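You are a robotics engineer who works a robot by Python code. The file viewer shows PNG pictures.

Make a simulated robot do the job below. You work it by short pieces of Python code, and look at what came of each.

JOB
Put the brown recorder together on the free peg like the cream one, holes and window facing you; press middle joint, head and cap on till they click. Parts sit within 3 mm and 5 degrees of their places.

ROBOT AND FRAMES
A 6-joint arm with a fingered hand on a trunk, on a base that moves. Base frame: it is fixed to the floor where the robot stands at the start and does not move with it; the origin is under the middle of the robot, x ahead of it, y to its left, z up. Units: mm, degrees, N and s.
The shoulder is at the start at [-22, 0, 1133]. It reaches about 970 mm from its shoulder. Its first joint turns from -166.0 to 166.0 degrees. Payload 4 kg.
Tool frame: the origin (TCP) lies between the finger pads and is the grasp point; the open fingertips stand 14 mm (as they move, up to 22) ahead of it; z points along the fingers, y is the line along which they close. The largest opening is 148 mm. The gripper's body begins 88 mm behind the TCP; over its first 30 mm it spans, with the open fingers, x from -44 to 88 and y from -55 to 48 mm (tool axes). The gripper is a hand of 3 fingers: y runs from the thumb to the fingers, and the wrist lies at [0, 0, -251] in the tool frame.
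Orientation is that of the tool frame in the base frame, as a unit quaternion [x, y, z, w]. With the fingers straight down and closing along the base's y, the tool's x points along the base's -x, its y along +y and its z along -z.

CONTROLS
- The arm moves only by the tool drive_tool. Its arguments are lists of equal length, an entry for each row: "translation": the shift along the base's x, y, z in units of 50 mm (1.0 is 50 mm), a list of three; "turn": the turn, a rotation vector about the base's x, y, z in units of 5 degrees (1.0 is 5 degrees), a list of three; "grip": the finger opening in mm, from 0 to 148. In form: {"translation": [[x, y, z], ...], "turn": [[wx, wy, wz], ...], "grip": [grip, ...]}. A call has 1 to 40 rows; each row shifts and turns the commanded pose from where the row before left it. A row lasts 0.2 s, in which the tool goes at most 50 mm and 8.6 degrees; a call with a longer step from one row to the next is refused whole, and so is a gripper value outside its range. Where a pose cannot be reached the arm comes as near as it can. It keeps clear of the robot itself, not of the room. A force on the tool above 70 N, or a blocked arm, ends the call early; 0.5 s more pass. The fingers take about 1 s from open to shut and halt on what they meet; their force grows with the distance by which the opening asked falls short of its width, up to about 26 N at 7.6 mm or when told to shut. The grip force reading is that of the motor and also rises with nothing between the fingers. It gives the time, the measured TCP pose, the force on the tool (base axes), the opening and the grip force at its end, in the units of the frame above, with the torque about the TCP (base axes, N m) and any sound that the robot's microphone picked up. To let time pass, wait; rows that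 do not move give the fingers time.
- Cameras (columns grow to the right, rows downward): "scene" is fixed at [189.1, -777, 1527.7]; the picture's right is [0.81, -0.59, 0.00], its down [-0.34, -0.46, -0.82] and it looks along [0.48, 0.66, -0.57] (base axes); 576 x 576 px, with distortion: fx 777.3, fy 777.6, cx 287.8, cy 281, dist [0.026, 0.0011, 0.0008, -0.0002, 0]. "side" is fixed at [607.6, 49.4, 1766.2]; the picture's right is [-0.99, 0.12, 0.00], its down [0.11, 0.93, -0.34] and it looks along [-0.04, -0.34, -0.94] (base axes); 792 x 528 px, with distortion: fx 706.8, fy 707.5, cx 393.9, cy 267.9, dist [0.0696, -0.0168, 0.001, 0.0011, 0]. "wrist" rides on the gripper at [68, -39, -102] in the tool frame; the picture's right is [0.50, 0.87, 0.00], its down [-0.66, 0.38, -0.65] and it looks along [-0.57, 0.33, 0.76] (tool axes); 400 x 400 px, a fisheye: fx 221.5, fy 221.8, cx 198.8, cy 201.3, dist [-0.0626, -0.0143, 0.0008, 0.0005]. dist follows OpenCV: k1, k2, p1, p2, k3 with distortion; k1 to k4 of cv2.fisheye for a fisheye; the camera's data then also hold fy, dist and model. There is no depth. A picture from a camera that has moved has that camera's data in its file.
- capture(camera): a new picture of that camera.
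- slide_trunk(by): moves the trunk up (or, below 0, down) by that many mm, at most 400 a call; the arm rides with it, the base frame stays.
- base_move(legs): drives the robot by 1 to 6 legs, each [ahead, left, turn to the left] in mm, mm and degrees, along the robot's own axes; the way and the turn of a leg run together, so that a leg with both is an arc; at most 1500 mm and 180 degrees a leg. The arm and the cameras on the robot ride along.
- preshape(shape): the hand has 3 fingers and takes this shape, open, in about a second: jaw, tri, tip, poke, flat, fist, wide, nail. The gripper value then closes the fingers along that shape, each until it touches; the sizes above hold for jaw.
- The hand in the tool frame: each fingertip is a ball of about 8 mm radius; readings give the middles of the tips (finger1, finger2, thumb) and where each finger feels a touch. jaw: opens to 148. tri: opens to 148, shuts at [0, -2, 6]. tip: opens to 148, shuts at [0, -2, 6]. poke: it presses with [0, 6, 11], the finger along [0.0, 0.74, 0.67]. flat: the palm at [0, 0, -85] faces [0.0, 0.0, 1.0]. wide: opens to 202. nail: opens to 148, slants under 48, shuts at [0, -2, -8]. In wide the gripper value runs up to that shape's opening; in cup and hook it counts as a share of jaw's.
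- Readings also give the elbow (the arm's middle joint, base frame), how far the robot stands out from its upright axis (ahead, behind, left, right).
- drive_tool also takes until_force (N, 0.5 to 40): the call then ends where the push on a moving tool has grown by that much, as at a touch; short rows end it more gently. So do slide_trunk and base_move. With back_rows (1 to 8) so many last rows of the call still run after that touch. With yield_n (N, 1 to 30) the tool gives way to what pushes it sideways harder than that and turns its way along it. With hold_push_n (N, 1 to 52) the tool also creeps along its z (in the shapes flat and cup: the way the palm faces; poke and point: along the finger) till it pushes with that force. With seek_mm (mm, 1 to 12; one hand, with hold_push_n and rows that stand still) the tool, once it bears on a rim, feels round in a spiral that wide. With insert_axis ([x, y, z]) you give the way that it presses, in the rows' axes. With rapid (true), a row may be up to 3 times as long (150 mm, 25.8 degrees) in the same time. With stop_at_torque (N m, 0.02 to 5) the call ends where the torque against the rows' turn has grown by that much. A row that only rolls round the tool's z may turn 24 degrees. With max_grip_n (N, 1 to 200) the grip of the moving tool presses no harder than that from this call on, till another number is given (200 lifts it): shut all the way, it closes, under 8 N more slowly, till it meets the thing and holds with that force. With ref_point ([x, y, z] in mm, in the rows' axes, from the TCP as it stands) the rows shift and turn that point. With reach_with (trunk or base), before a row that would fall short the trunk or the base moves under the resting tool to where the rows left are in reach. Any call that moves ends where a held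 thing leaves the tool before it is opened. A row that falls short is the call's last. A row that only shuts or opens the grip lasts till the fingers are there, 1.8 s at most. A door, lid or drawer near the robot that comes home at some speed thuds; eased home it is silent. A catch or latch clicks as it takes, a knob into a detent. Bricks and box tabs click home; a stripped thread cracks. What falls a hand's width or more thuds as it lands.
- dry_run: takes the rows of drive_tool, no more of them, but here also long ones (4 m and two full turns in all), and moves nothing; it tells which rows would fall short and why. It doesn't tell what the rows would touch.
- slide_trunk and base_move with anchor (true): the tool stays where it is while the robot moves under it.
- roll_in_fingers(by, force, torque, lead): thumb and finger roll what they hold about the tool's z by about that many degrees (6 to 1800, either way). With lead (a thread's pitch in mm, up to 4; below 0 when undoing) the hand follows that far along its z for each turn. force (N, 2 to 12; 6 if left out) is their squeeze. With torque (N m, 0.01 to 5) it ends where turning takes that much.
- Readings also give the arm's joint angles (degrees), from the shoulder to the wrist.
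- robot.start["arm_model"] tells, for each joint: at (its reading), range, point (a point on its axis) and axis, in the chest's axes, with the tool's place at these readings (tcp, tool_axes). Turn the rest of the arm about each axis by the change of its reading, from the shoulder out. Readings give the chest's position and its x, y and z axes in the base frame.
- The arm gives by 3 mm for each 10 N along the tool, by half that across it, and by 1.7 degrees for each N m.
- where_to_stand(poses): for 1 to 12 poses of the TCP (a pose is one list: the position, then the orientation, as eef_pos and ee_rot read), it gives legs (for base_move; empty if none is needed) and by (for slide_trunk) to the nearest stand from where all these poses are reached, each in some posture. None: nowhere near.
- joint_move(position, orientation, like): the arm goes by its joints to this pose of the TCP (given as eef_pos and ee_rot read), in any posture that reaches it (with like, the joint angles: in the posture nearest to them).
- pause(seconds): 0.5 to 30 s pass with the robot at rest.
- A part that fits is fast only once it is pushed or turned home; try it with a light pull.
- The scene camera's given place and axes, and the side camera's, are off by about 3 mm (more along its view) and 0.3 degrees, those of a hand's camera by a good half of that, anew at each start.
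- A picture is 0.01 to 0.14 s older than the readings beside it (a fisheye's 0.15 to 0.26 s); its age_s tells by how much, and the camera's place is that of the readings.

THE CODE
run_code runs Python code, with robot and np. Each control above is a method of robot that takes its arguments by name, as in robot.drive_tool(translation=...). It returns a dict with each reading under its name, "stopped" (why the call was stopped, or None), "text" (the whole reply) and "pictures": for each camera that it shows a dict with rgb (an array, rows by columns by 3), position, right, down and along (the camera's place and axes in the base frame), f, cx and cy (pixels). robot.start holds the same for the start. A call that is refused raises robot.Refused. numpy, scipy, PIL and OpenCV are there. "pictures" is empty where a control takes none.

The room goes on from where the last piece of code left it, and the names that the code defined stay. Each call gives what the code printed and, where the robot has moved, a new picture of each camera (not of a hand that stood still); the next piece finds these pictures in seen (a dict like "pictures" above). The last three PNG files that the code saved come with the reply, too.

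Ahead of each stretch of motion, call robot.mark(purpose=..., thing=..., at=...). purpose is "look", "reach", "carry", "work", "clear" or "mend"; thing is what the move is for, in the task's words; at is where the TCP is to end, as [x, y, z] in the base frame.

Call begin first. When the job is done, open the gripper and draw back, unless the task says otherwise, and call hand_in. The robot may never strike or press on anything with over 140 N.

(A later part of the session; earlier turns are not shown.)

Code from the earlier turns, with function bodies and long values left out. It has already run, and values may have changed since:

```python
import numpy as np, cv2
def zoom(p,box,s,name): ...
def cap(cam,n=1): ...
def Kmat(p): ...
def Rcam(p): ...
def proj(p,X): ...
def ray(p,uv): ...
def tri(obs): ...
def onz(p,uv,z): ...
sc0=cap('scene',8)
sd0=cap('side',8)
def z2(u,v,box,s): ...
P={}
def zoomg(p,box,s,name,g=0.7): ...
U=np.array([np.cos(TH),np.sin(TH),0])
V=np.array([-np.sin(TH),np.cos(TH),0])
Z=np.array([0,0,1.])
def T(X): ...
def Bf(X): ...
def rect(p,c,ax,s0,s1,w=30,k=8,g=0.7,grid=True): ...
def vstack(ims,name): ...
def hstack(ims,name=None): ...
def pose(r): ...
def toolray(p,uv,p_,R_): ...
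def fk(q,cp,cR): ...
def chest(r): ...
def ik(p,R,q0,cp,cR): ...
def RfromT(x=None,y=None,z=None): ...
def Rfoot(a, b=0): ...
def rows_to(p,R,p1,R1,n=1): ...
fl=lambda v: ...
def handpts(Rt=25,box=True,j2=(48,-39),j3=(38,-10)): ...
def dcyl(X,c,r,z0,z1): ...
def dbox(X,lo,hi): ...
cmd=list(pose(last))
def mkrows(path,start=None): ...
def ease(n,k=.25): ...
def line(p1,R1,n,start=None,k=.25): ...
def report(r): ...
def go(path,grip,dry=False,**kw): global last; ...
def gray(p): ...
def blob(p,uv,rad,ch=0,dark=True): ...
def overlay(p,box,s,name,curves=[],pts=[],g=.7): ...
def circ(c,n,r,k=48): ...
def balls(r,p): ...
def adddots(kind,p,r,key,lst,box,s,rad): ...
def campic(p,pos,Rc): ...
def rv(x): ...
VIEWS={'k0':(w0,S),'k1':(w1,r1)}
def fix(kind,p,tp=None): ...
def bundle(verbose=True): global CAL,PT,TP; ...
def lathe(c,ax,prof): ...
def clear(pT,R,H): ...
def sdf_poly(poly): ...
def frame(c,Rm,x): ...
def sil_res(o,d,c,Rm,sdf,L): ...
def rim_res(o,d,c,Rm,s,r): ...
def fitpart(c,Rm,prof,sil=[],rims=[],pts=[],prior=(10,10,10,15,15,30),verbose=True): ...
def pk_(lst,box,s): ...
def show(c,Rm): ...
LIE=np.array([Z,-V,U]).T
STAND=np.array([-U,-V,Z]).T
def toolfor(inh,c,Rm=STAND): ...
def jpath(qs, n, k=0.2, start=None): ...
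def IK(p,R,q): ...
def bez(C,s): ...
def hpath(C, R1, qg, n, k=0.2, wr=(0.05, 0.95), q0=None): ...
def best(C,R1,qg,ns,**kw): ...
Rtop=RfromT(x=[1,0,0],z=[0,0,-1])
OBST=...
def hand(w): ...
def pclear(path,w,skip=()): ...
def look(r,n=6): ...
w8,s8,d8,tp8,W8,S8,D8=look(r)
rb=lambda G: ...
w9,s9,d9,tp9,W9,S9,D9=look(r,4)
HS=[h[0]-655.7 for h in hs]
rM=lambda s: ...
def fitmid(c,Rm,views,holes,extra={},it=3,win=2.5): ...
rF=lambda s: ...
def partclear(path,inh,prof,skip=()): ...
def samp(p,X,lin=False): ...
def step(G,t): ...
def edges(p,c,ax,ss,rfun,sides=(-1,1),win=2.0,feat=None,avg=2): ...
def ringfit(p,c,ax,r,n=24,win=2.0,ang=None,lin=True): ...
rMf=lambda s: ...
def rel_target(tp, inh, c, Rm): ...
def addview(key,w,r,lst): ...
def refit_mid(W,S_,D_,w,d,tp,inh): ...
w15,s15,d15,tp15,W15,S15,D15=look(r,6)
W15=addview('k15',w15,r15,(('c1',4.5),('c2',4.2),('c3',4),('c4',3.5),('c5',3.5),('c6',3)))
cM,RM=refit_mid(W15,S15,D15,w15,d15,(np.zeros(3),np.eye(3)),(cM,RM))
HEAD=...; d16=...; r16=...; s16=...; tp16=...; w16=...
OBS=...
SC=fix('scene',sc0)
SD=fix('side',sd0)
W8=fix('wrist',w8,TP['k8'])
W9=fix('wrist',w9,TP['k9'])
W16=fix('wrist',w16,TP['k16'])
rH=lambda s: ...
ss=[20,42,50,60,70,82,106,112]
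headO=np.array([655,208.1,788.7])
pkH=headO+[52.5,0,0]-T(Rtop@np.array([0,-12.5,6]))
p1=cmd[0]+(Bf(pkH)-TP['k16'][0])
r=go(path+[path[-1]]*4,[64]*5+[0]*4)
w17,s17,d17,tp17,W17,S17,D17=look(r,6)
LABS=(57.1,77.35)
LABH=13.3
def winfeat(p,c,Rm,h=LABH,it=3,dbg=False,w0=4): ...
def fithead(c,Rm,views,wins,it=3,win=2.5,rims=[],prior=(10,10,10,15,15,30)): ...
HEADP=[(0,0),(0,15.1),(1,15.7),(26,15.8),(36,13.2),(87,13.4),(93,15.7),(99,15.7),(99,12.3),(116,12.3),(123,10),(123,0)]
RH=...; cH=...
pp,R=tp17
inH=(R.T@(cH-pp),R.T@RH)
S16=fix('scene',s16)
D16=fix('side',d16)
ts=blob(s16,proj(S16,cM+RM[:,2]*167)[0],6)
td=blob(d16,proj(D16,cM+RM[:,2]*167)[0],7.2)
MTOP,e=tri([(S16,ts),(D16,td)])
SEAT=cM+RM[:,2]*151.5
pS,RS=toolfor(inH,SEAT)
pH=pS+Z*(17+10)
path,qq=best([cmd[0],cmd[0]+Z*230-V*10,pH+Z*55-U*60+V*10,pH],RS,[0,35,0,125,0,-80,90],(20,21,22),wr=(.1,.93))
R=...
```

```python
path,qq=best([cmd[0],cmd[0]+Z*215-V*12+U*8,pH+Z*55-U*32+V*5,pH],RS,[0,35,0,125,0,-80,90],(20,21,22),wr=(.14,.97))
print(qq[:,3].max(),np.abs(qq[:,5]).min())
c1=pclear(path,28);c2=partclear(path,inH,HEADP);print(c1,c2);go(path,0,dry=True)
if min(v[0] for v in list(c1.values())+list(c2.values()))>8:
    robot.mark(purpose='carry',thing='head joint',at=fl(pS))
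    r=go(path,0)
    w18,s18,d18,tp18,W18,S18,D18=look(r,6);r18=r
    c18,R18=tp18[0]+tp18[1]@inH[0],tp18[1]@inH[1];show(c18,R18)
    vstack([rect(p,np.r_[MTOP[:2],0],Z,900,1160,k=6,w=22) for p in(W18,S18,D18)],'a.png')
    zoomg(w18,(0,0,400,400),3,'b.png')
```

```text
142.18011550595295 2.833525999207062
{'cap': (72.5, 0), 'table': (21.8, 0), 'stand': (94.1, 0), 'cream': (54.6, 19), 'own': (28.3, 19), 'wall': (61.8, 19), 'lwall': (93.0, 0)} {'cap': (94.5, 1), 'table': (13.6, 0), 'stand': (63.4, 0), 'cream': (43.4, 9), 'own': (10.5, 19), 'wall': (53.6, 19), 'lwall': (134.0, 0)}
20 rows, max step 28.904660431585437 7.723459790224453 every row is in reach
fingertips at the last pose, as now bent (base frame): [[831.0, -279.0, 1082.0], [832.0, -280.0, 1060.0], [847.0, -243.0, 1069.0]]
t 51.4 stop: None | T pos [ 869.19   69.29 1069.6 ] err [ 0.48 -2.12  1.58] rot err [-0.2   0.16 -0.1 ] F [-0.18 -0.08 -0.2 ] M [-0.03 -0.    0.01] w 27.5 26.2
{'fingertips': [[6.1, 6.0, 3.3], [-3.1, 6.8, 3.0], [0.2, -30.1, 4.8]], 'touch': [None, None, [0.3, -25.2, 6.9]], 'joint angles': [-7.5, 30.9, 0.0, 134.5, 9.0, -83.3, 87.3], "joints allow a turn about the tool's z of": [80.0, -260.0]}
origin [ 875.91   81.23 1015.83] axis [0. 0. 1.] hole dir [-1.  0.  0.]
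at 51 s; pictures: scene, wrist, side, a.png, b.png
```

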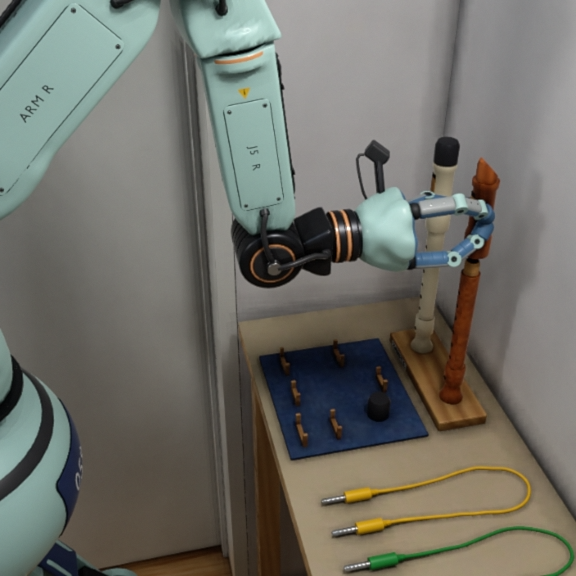

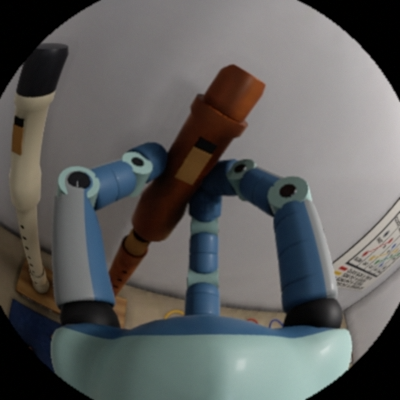

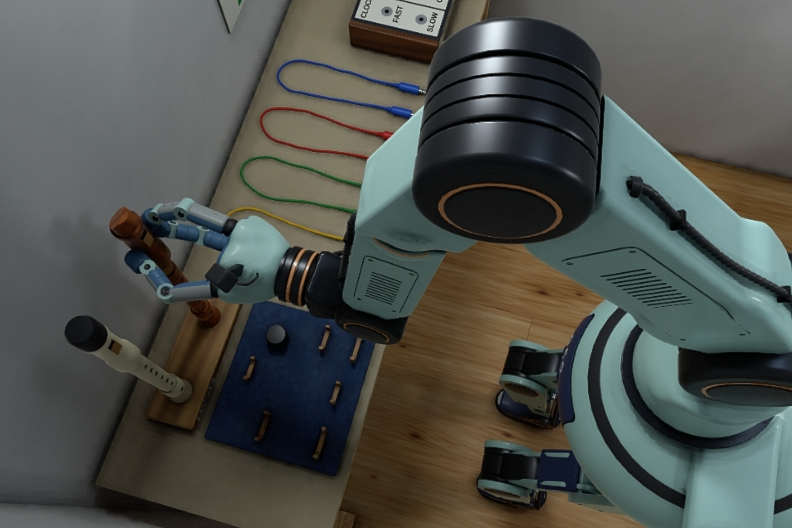

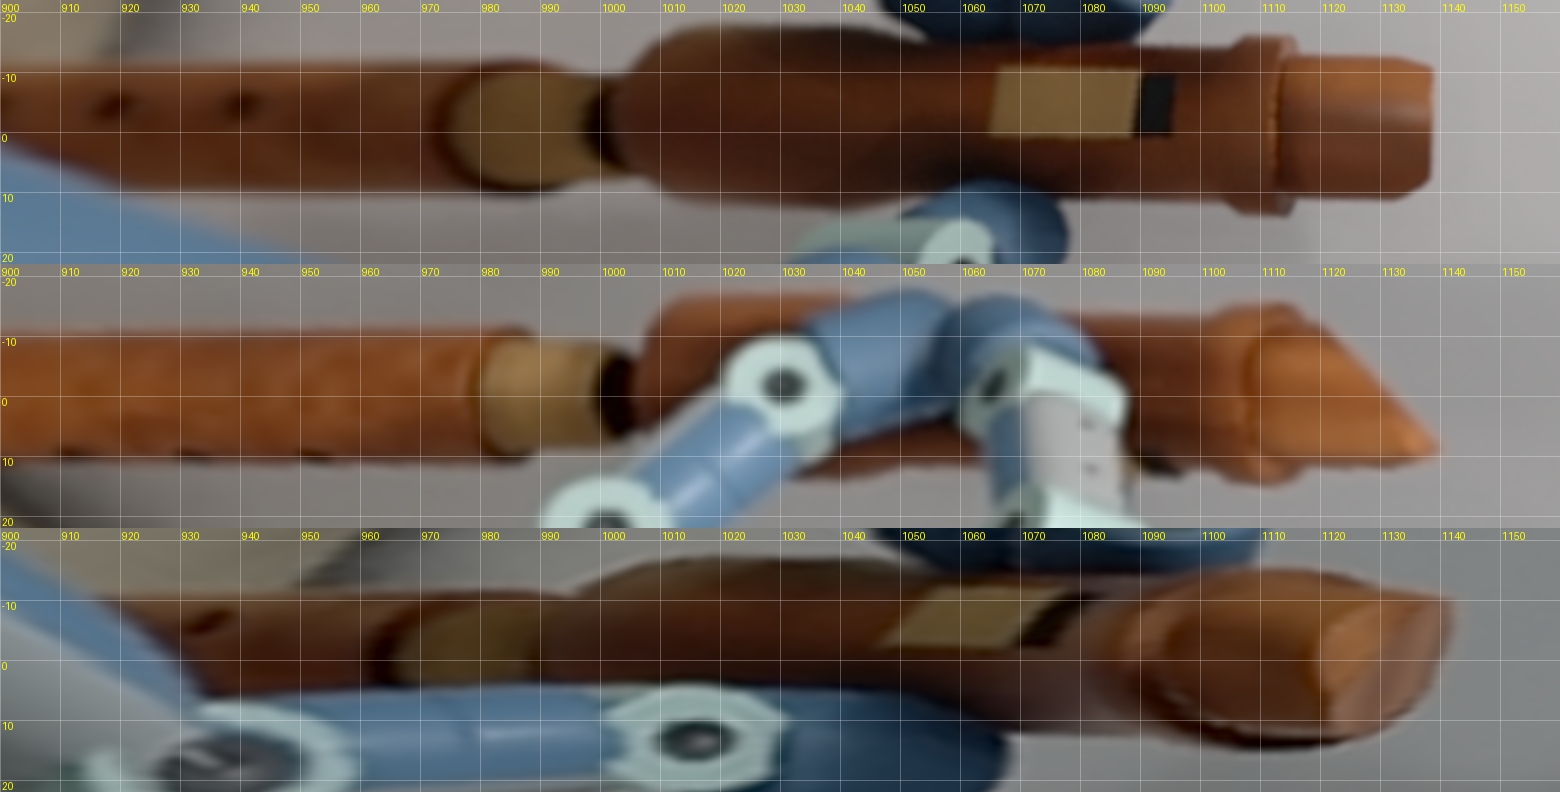

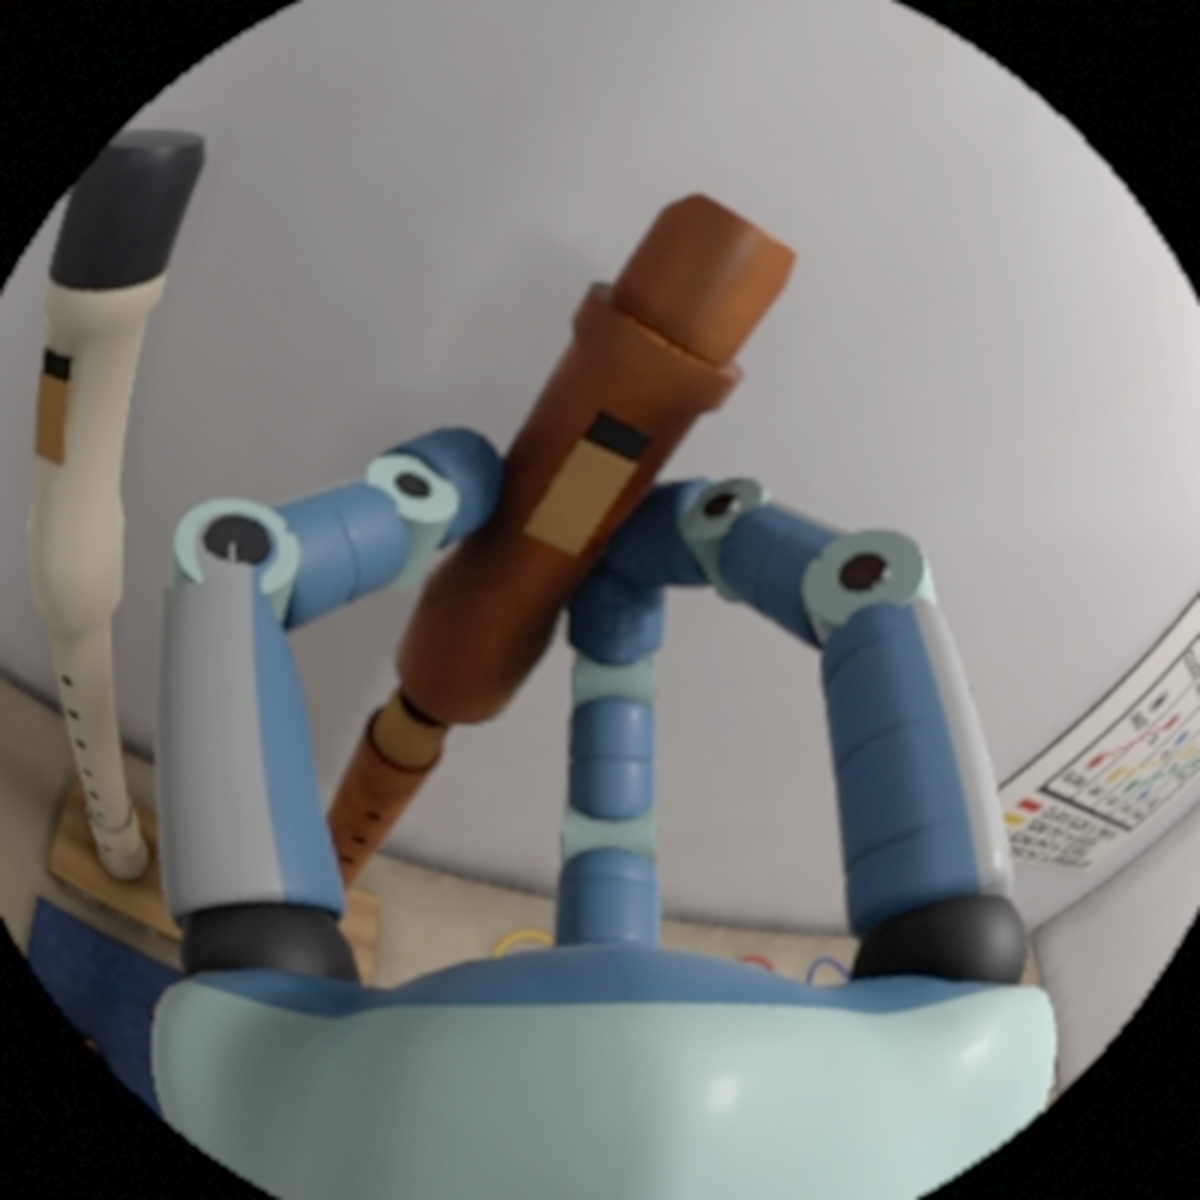

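```python
def try_(p,raw,X,rad):
    u0=proj(p,X)[0];c=blob(raw,u0,rad);return c,np.round(c-u0,2)
# brown tone holes as fixed points
for i in range(6):
    k='b%d'%(i+1);P[k]=cM+RM@np.array([rM(HS[i])-.2,0,HS[i]]);PT[k]=P[k]
    c,e=try_(W15,w15,P[k],(7.5,8,7.5,6,6,4.5)[i]);OBS.append(('wrist',w15,k,c,.35))
    c,e2=try_(D16,d16,P[k],2.6);OBS.append(('side',d16,k,c,.3));print(k,e,e2)
P['mtop2']=MTOP;OBS+=[('scene',s16,'mtop2',ts,.3),('side',d16,'mtop2',td,.3)]
for k,uv in(('c1',(67,681)),('c2',(75,713)),('c3',(82,743)),('b1',(373,815)),('b2',(358,839))):
    u0=z2(*uv,(0,0),3);c=blob(w18,u0,3);print(k,c-u0,c-proj(W18,PT[k])[0]);OBS.append(('wrist',w18,k,c,.4))
cH,RH=c18,R18
fw=winfeat(W18,cH,RH,dbg=True);fd=winfeat(D18,cH,RH,dbg=True)
for i,k in enumerate(('hA','hB')):
    P[k],e=tri([(W18,fw[i]),(D18,fd[i])]);print(e);OBS+=[('wrist',w18,k,fw[i],.4),('side',d18,k,fd[i],.35)]
VIEWS['k18']=(w18,r18);bundle(False);print(T(TP['k18'][0]-tp18[0]),T(PT['mtop2']),CAL)
W18=fix('wrist',w18,TP['k18']);S18=fix('scene',s18);D18=fix('side',d18)
hv=lambda W,S_,D_:[(W,[6,12,18,24,74,82,106,112],(-1,1),.3),(S_,[72,82,96,104],(-1,),.4),(S_,[82,96,104,110],(1,),.4),(S_,[6,12,18],(1,),.4),(S_,[22,26,40],(-1,),.4),(D_,[10,20,96],(-1,),.5)]
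for p,ss,sides,sg in hv(W18,S18,D18):print([(e[0],e[1],round(e[2],1)) for e in edges(p,cH,RH[:,2],ss,rH,sides=sides)])
```

```text
b1 [-0.02 -0.15] [0.19 0.01]
b2 [-0.01 -0.17] [ 0.27 -0.12]
b3 [-0.14 -0.1 ] [ 0.23 -0.23]
b4 [ 0.02 -0.21] [ 0.4 -0.1]
b5 [-0.16  0.05] [ 0.33 -0.04]
b6 [-0.07  0.17] [0.29 0.01]
c1 [-0.11 -0.19] [ 1.41 -0.98]
c2 [-0.49  0.48] [ 1.39 -0.8 ]
c3 [-0.5   0.26] [ 1.29 -0.84]
b1 [0.16 0.34] [ 1.83 -0.9 ]
b2 [0.24 0.12] [ 1.54 -0.96]
[-5.89  4.4 ] [57.54 77.99]
[-6.51  4.03] [55.51 74.97]
[array([-0.76, -0.29]), array([ 0.2 , -0.36])]
[array([-0.94, -0.4 ]), array([ 0.26, -0.42])]
[-0.56  0.66 -0.13] [ 875.68   83.31 1003.64] {'scene': array([ 2.68,  1.79, -2.19,  0.18, -0.08,  0.05]), 'side': array([ 0.12, -0.89, -0.45,  0.06, -0.05,  0.08]), 'wrist': array([-0.24, -0.68, -0.77, -0.14, -0.17, -0.16])}
[(6, -1, np.float64(-0.6)), (6, 1, np.float64(0.2)), (12, -1, np.float64(-0.3)), (12, 1, np.float64(0.2)), (18, -1, np.float64(-0.1)), (18, 1, np.float64(0.1)), (24, -1, np.float64(0.4)), (24, 1, np.float64(0.2)), (74, -1, np.float64(0.8)), (74, 1, np.float64(-0.7)), (82, -1, np.float64(1.0)), (82, 1, np.float64(-0.8)), (106, -1, np.float64(1.4)), (106, 1, np.float64(-1.3)), (112, -1, np.float64(1.5)), (112, 1, np.float64(-1.4))]
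[(72, -1, np.float64(-1.4)), (82, -1, np.float64(1.5)), (96, -1, np.float64(0.7)), (104, -1, np.float64(1.0))]
[(82, 1, np.float64(-0.9)), (96, 1, np.float64(-1.2)), (104, 1, np.float64(-1.0)), (110, 1, np.float64(-1.6))]
[(6, 1, np.float64(0.2)), (12, 1, np.float64(0.2)), (18, 1, np.float64(0.3))]
[(22, -1, np.float64(-0.2)), (26, -1, np.float64(-0.2)), (40, -1, np.float64(0.2))]
[(10, -1, np.float64(1.4)), (20, -1, np.float64(-0.5)), (96, -1, np.float64(1.1))]
at 51 s; pictures: none, as the robot has not moved
```

```python
hv=lambda W,S_,D_:[(W,[6,12,18,24,74,82,106,112],(-1,1),.3),(S_,[82,96,104,110],(-1,),.4),(S_,[72,80,96],(1,),.4),(S_,[6,12,18],(1,),.3),(S_,[22,26,40],(-1,),.4),(D_,[20,96],(-1,),.6)]
cH,RH=fithead(cH,RH,hv(W18,S18,D18),[(W18,.25),(D18,.7)]);show(cH,RH)
print('yaw',np.degrees(np.arctan2(-T(RH[:,0])[1],-T(RH[:,0])[0])))
MTOP=PT['mtop2'];print(T(MTOP))
rU=lambda s:9.4 if s>151.5 else rM(s)
c0=MTOP-Z*167
for nm,p in(('W',W18),('S',S18),('D',D18)):
    E=edges(p,c0,Z,[120,130,140,146,157,161],rU,win=1.5);print(nm,np.array([e[2] for e in E[0::2]]),np.array([e[2] for e in E[1::2]]))
cvs=lathe(cH,RH[:,2],[(1,15.7),(26,15.8),(99,15.7),(116,12.3)])+lathe(c0,Z,[(151.5,11.85),(165,9.4)])
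hstack([overlay(W18,(100,50,280,290),4,None,cvs,[cH+RH@[LABH,0,s] for s in LABS]),overlay(S18,(440,150,510,300),7,None,cvs)],'a.png')
```

```text
[-5.08  5.11] [56.93 77.58]
[-5.1  5.2] [56.41 76.26]
[-0.5 -0.3  0.  -0.   0.3  0.   1.4  0.3 -0.   0.2 -0.1  0.  -0.  -0.2 -0.2 -0.3]
[ 2.2 -0.8 -0.3 -0.2]
[-0.  -0.1 -0.4]
[-0.3 -0.   0.5]
[-0.4 -0.5 -0.1]
[-0.7  0.2]
[ 0.3 -0.5]
[-0.5  0.7]
[-0.4 -0.3]
[-0.6 -0.5]
sd [0.18 0.15 0.27 0.13 0.16 0.93]
origin [ 876.1    80.72 1016.06] axis [-0.    0.02  1.  ] hole dir [-1.    0.04 -0.  ]
yaw -2.145409255646569
[ 875.68   83.31 1003.64]
W [ 0.19 -0.01  0.04  0.3   0.88 -0.14] [ 0.    0.01 -0.09  0.2   0.81  0.16]
S [ 0.25  0.11  0.15  0.11 -0.2  -0.2 ] [-0.25 -0.2  -0.11 -0.1   0.11 -0.  ]
D [-0.6   0.07 -1.23 -0.48  1.23  1.07] [ 0.75 -0.21  0.06  0.1   1.32  1.17]
at 51 s; pictures: a.png
```

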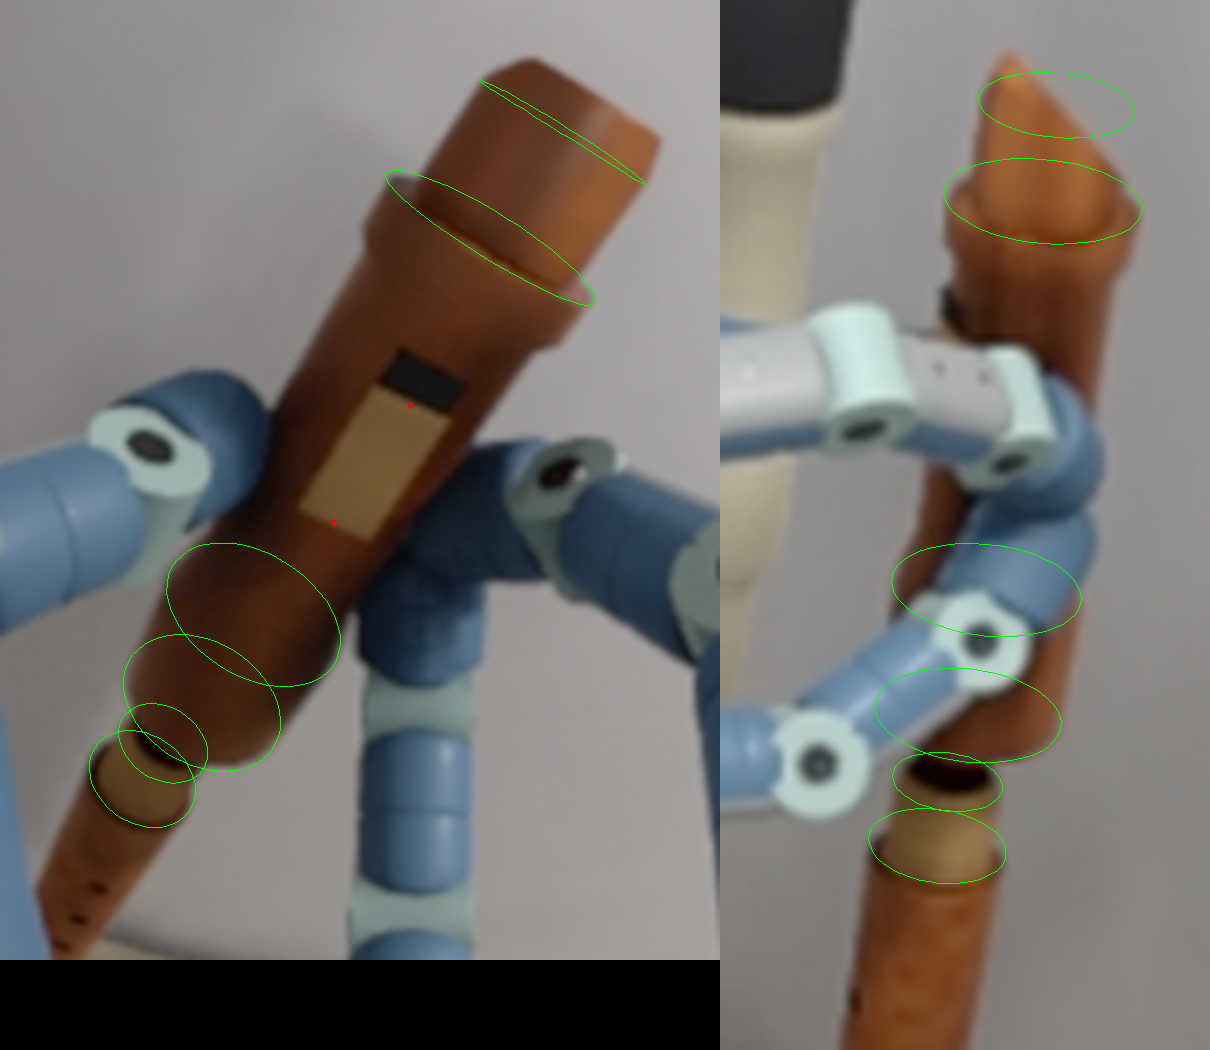

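```python
pp,R=TP['k18'];inH=(R.T@(cH-pp),R.T@RH)
STH=rv([0,0,.5])@STAND
p1,R1=rel_target(TP['k18'],inH,MTOP+Z*2.5,STH);print(T(p1-cmd[0]))
r=go(line(p1,R1,3),0)
w19,s19,d19,tp19,W19,S19,D19=look(r,6);r19=r
def tie(key,w,r,d,inh):
    VIEWS[key]=(w,r);tp=pose(r);W=fix('wrist',w,tp);D_=fix('side',d)
    for k in('c1','c2','c3','b1','b2'):
        u0=proj(W,PT[k])[0];c=blob(w,u0,3.2);print(k,np.round(c-u0,1),end=' ')
        if np.linalg.norm(c-u0)<3:OBS.append(('wrist',w,k,c,.4))
    c,Rm=tp[0]+tp[1]@inh[0],tp[1]@inh[1];fw=winfeat(W,c,Rm);fd=winfeat(D_,c,Rm)
    for i,k in enumerate(('hA'+key,'hB'+key)):
        P[k],e=tri([(W,fw[i]),(D_,fd[i])]);OBS.extend([('wrist',w,k,fw[i],.4),('side',d,k,fd[i],.35)])
    bundle(False);print(T(TP[key][0]-tp[0]));return fix('wrist',w,TP[key])
W19=tie('k19',w19,r19,d19,inH);S19=fix('scene',s19);D19=fix('side',d19);tp=TP['k19']
cH,RH=fithead(tp[0]+tp[1]@inH[0],tp[1]@inH[1],hv(W19,S19,D19),[(W19,.25),(D19,.7)],it=2,win=2);show(cH,RH)
MTOP=PT['mtop2'];print(T(MTOP));c0=MTOP-Z*167
for nm,p in(('W',W19),('S',S19)):
    E=edges(p,c0,Z,[120,130,140,146],rU,win=1.5);print(nm,np.array([e[2] for e in E[0::2]]),np.array([e[2] for e in E[1::2]]))
vstack([rect(p,np.r_[MTOP[:2],0],Z,900,1160,k=6,w=22) for p in(W19,S19,D19)],'a.png')
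```

```text
[  0.34   1.06 -10.14]
t 52.3 stop: None | T pos [ 867.88   72.43 1058.2 ] err [-1.18 -0.04  0.33] rot err [-0.05  0.04 -0.26] F [-0.58  0.08 -0.8 ] M [-0.    0.01  0.01] w 27.5 26.2
{'fingertips': [[6.1, 6.0, 3.3], [-3.1, 6.8, 3.0], [0.2, -30.1, 4.8]], 'touch': [None, None, [-0.3, -25.4, 6.9]], 'joint angles': [-6.0, 32.6, 0.0, 134.5, 4.9, -84.8, 89.6], "joints allow a turn about the tool's z of": [80.0, -260.0]}
c1 [-1.9  2.8] c2 [-1.7  2.6] c3 [-1.7  2.1] b1 [-3.   1.9] b2 [-2.8  1.7] [ 0.73 -0.48  0.61]
[-5.05  5.07] [57.01 77.56]
[-4.52  5.59] [55.05 75.1 ]
[-1.3 -0.5 -0.6 -0.2 -0.2 -0.2  0.9  0.1 -0.3 -0.  -0.3 -0.2  0.  -0.3 -0.1 -0.4]
[ 1.  -1.  -0.5  0. ]
[ 0.3 -0.5 -0.1]
[-0.3  0.   0. ]
[-0.3 -0.4  0. ]
[ 1.5 -0.7]
[ 0.2 -0.3]
[-0.4  0.6]
[-1.3 -0.4]
[-1.4 -0.6]
sd [0.19 0.14 0.25 0.13 0.17 0.9 ]
origin [ 875.36   84.44 1005.79] axis [-0. -0.  1.] hole dir [-1. -0. -0.]
[ 875.56   83.45 1003.51]
W [0.98 0.93 0.92 1.13] [-0.97 -0.93 -0.89 -0.8 ]
S [0.11 0.11 0.15 0.12] [-0.24 -0.19 -0.09 -0.  ]
at 52 s; pictures: scene, wrist, side, a.png
```

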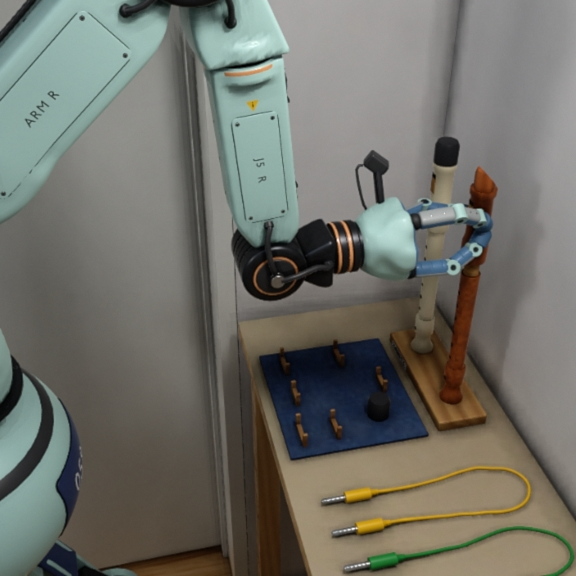

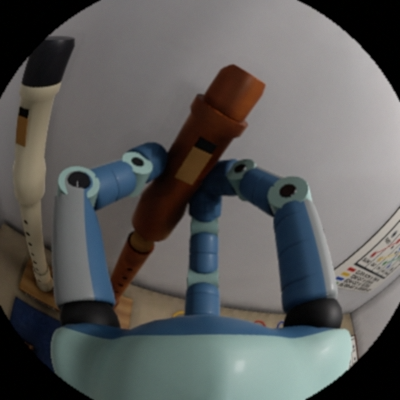

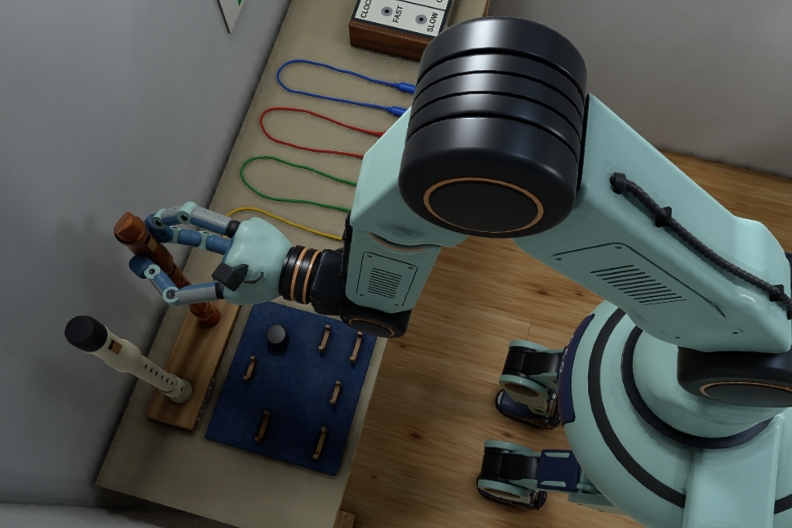

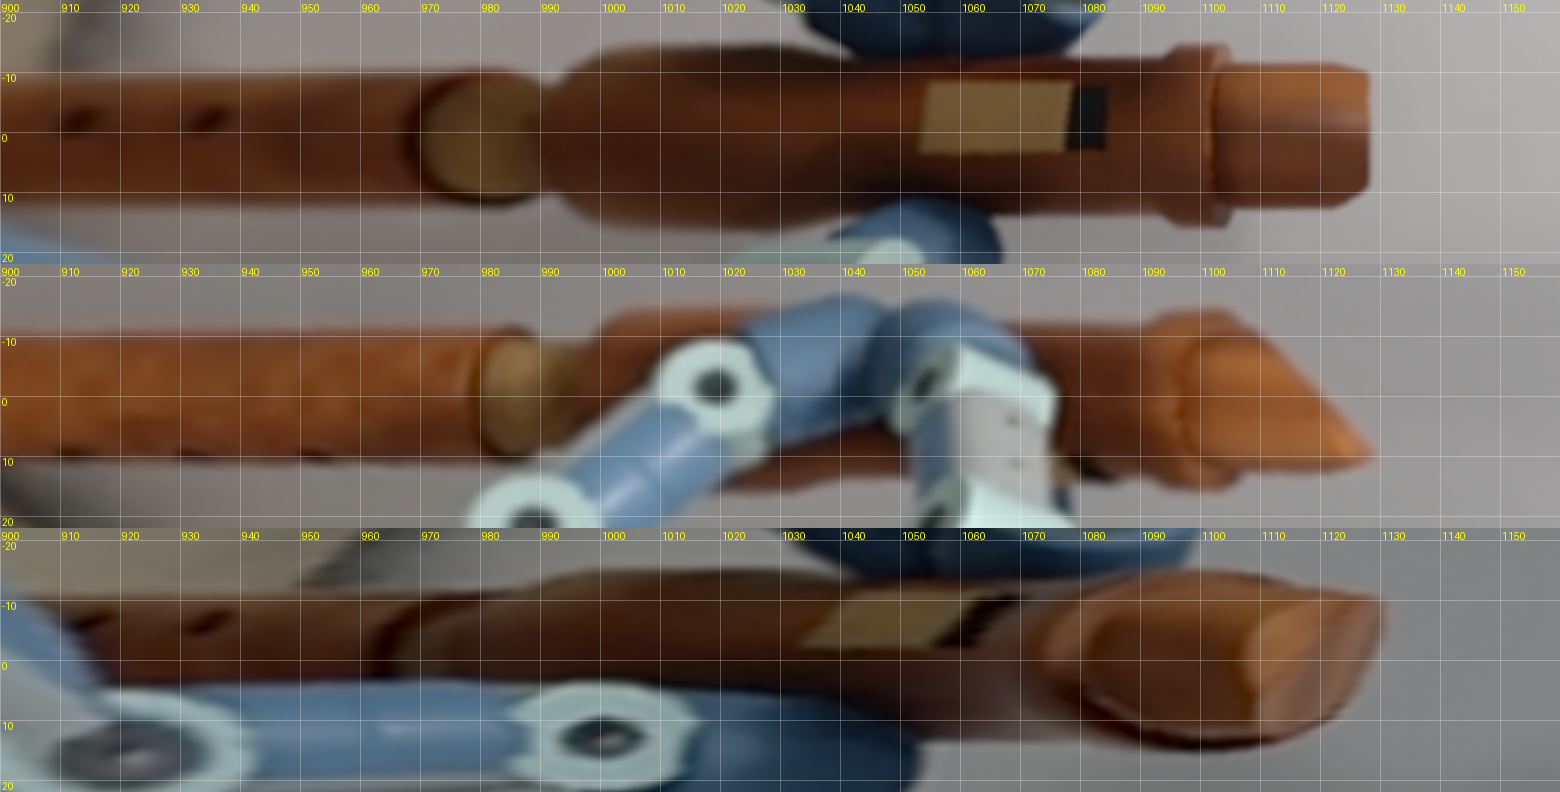

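```python
p1,R1=cmd[0]+U*.6,cmd[1].copy()
robot.mark(purpose='work',thing='head joint',at=fl(p1-Z*19))
r=go([(p1-Z*d,R1) for d in(1,3,6,9,12)],0,until_force=6)
if not r['stopped'] and abs(r['wrist_force'][2])<4:
    r=go([(p1-Z*d,R1) for d in(14,16,17.5,19,20.5,22,23.5,25)],0,until_force=28)
w20,s20,d20,tp20,W20,S20,D20=look(r,6);r20=r
vstack([rect(p,np.r_[MTOP[:2],0],Z,900,1160,k=6,w=22) for p in(W20,S20,D20)],'a.png')
```

```text
t 53.7 stop: None | T pos [ 869.78   72.79 1047.6 ] err [0.13 0.33 1.73] rot err [-0.01 -0.12 -0.26] F [0.74 0.31 4.1 ] M [ 0.05 -0.01  0.01] w 27.5 25.9
{'fingertips': [[6.6, 5.5, 3.0], [-2.9, 4.5, 2.7], [0.2, -30.1, 4.8]], 'touch': [None, None, [-0.5, -25.0, 7.0]], 'joint angles': [-6.0, 34.6, 0.0, 133.7, 5.0, -86.0, 89.8], "joints allow a turn about the tool's z of": [80.0, -260.0]}
at 54 s; pictures: scene, wrist, side, a.png
```

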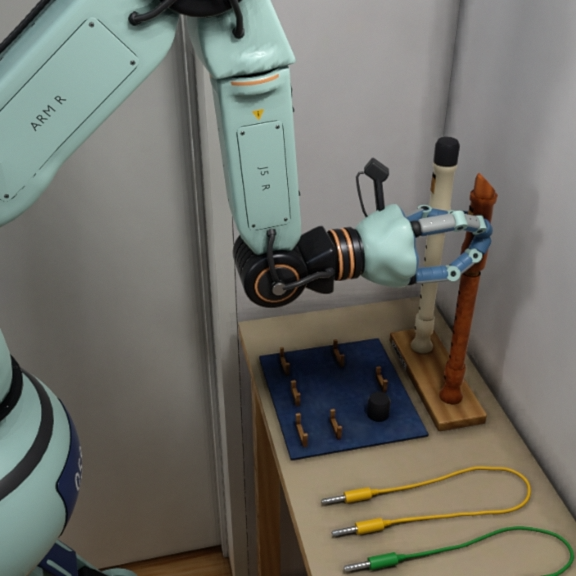

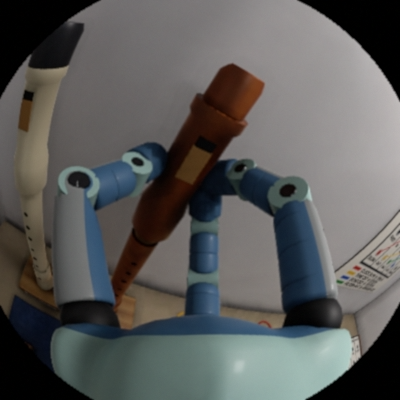

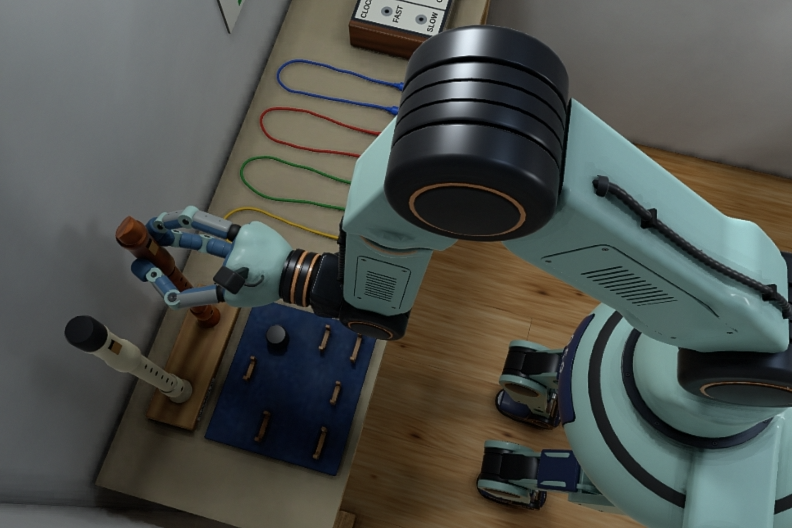

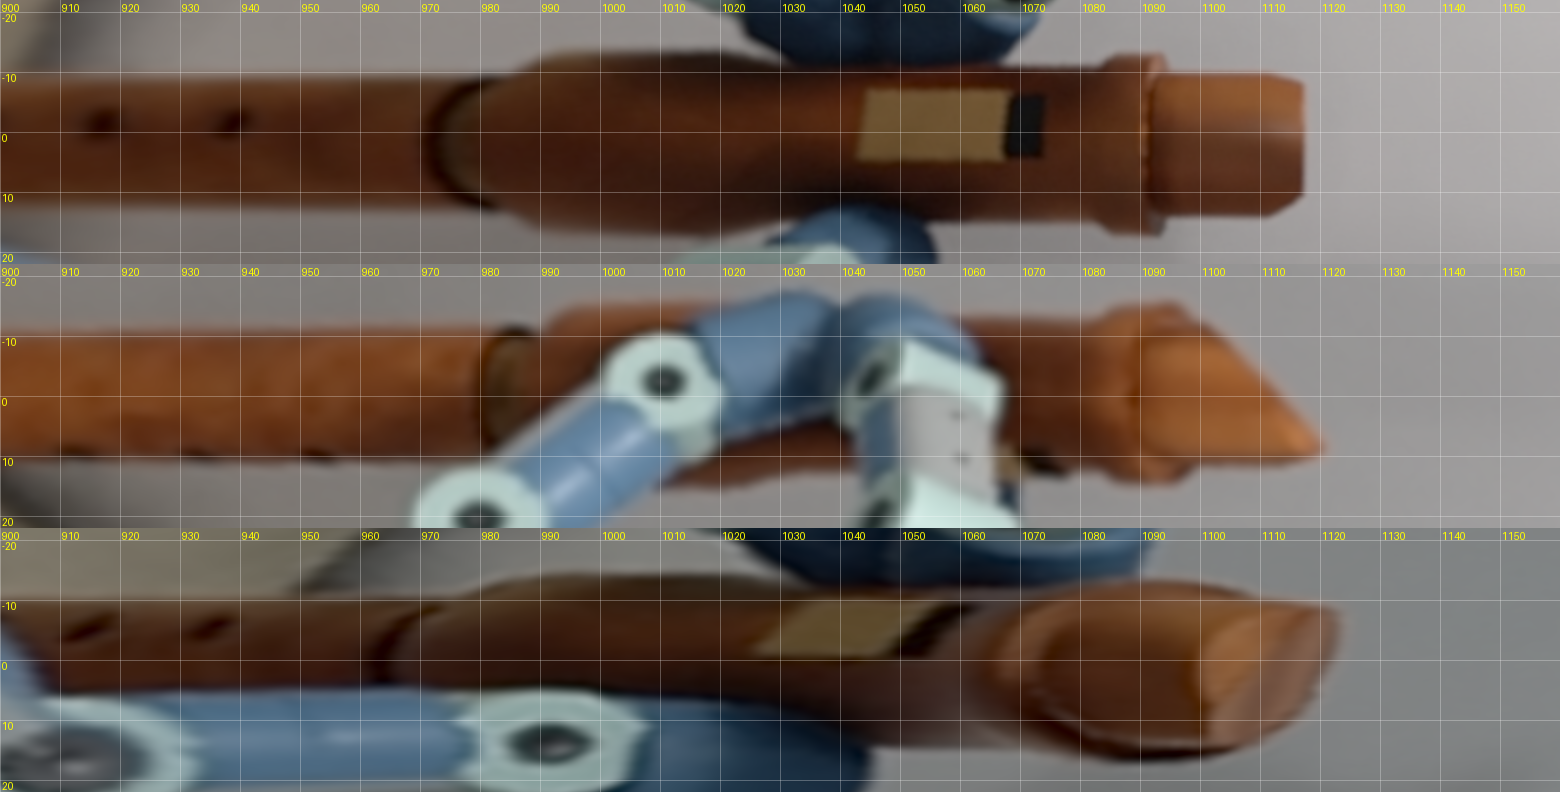

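```python
p2=p1-V*.6-U*.2
r=go([(p2-Z*d,R1) for d in(14,16,18,19.5,21,22.5,24,25.5)],0,until_force=28)
w21,s21,d21,tp21,W21,S21,D21=look(r,6);r21=r
vstack([rect(p,np.r_[MTOP[:2],0],Z,900,1160,k=6,w=22) for p in(W21,S21,D21)],'a.png')
```

```text
t 55.6 stop: None | T pos [ 869.11   72.08 1037.8 ] err [-0.35  0.21  5.43] rot err [ 0.23 -0.49 -0.28] F [-0.79  0.86 10.8 ] M [ 0.16 -0.05 -0.02] w 27.5 26.5
{'fingertips': [[6.6, 5.5, 3.0], [-2.1, 4.5, 3.0], [0.2, -30.1, 4.8]], 'touch': [None, None, [0.1, -26.3, 7.1]], 'joint angles': [-5.8, 36.8, 0.0, 133.1, 4.8, -88.0, 90.2], "joints allow a turn about the tool's z of": [80.0, -260.0], 'heard': 'snap'}
at 56 s; pictures: scene, wrist, side, a.png
```

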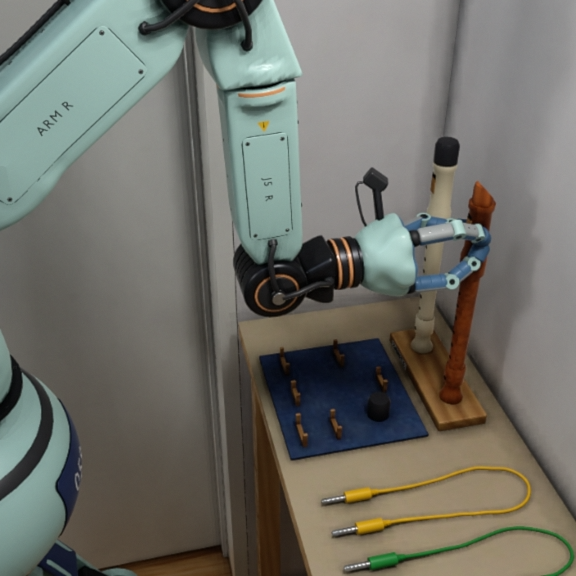

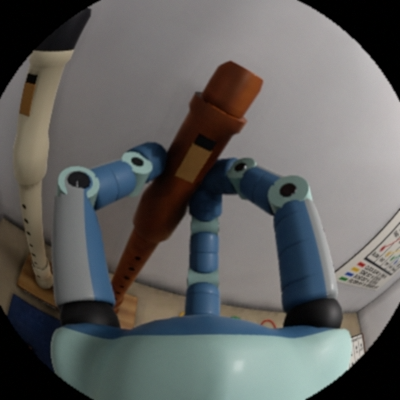

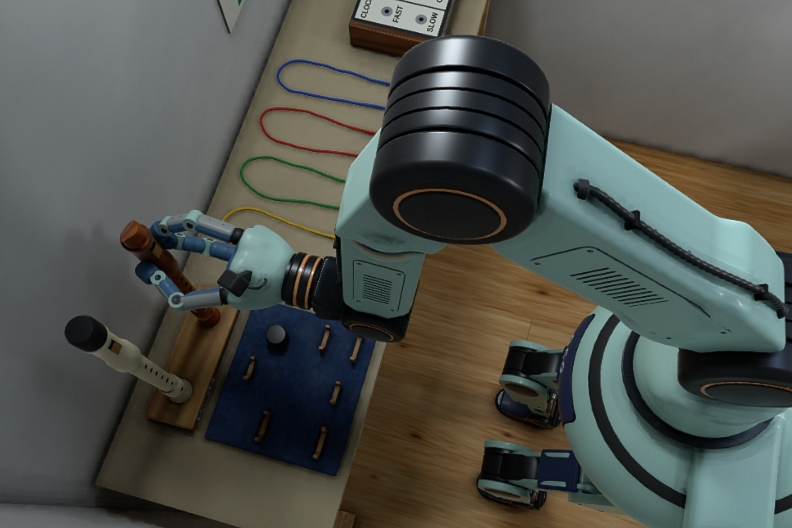

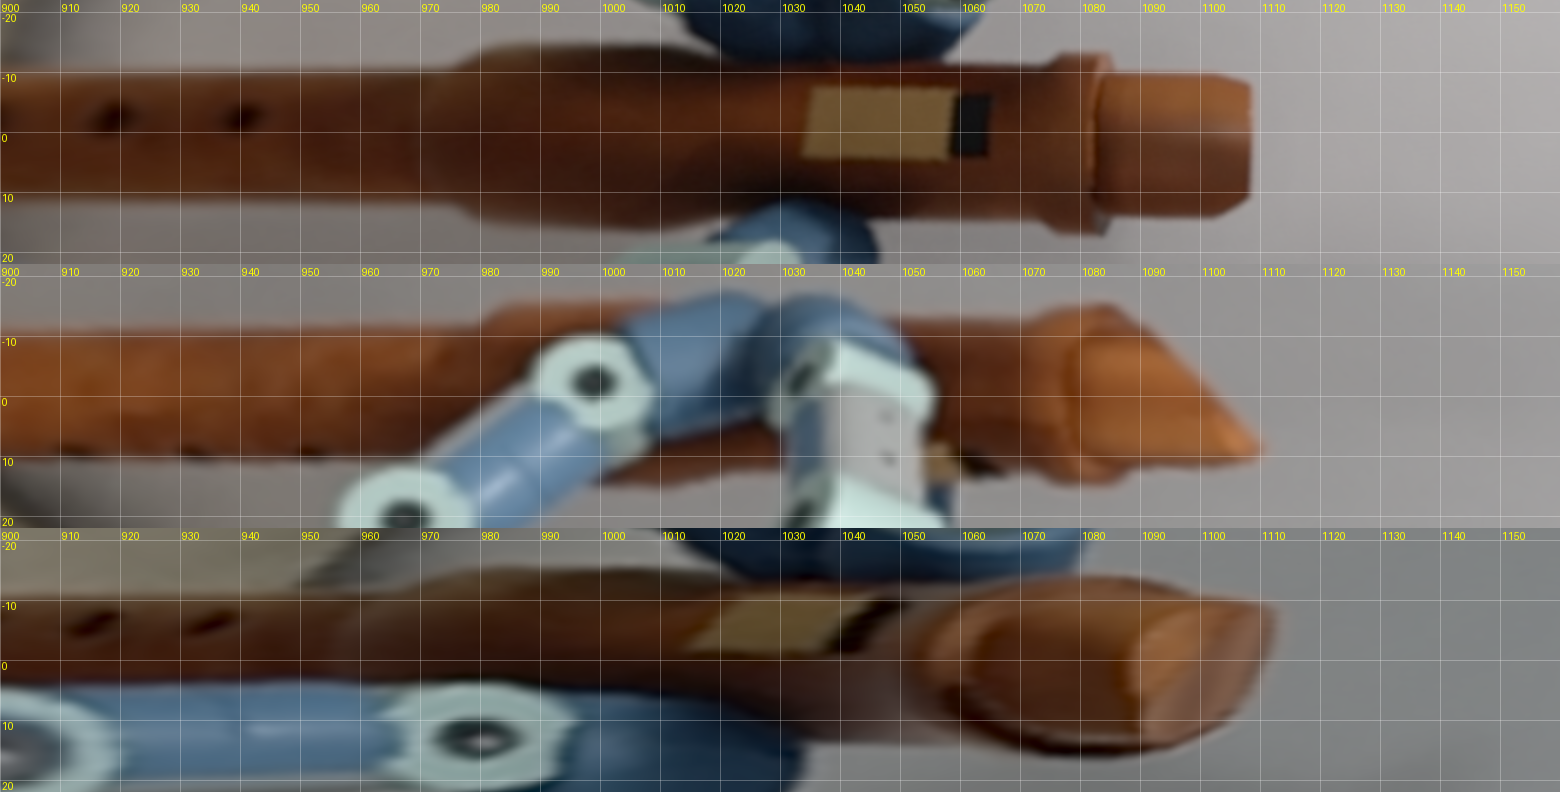

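```python
robot.mark(purpose='clear',thing='head joint',at=fl(cmd[0]+Z*4.5))
p1,R1=cmd[0]+Z*4.5,cmd[1].copy()
r=go([(p1,R1)]*2,[0,64])
w22,s22,d22,tp22,W22,S22,D22=look(r,6);r22=r
vstack([rect(p,np.r_[MTOP[:2],0],Z,900,1160,k=6,w=22) for p in(W22,S22,D22)],'a.png')
cr=np.r_[Bf([875.9,193.6,0])[:2],0]
vstack([rect(p,cr,Z,900,1160,k=6,w=22) for p in(W22,fix('scene',sc0),D22)],'b.png')
capc=PT['captop'];print(T(capc))
hstack([rect(p,np.r_[capc[:2],0],Z,745,815,k=8,w=22,g=.5) for p in(fix('scene',sc0),fix('wrist',w16,TP['k16']))],'c.png')
```

```text
t 57.1 stop: None | T pos [ 869.2    72.12 1037.8 ] err [-0.25  0.25  0.93] rot err [-0.03 -0.04 -0.08] F [ 0.12 -0.28 -0.3 ] M [0.03 0.02 0.05] w 63.1 0.0
{'fingertips': [[34.3, 19.9, 6.2], [-34.4, 19.5, 5.6], [0.2, -39.6, 6.3]], 'joint angles': [-5.8, 36.3, 0.0, 133.3, 4.8, -87.3, 89.9], "joints allow a turn about the tool's z of": [80.0, -260.0]}
[771.39  85.38 794.63]
at 57 s; pictures: scene, wrist, side, a.png, b.png, c.png
```

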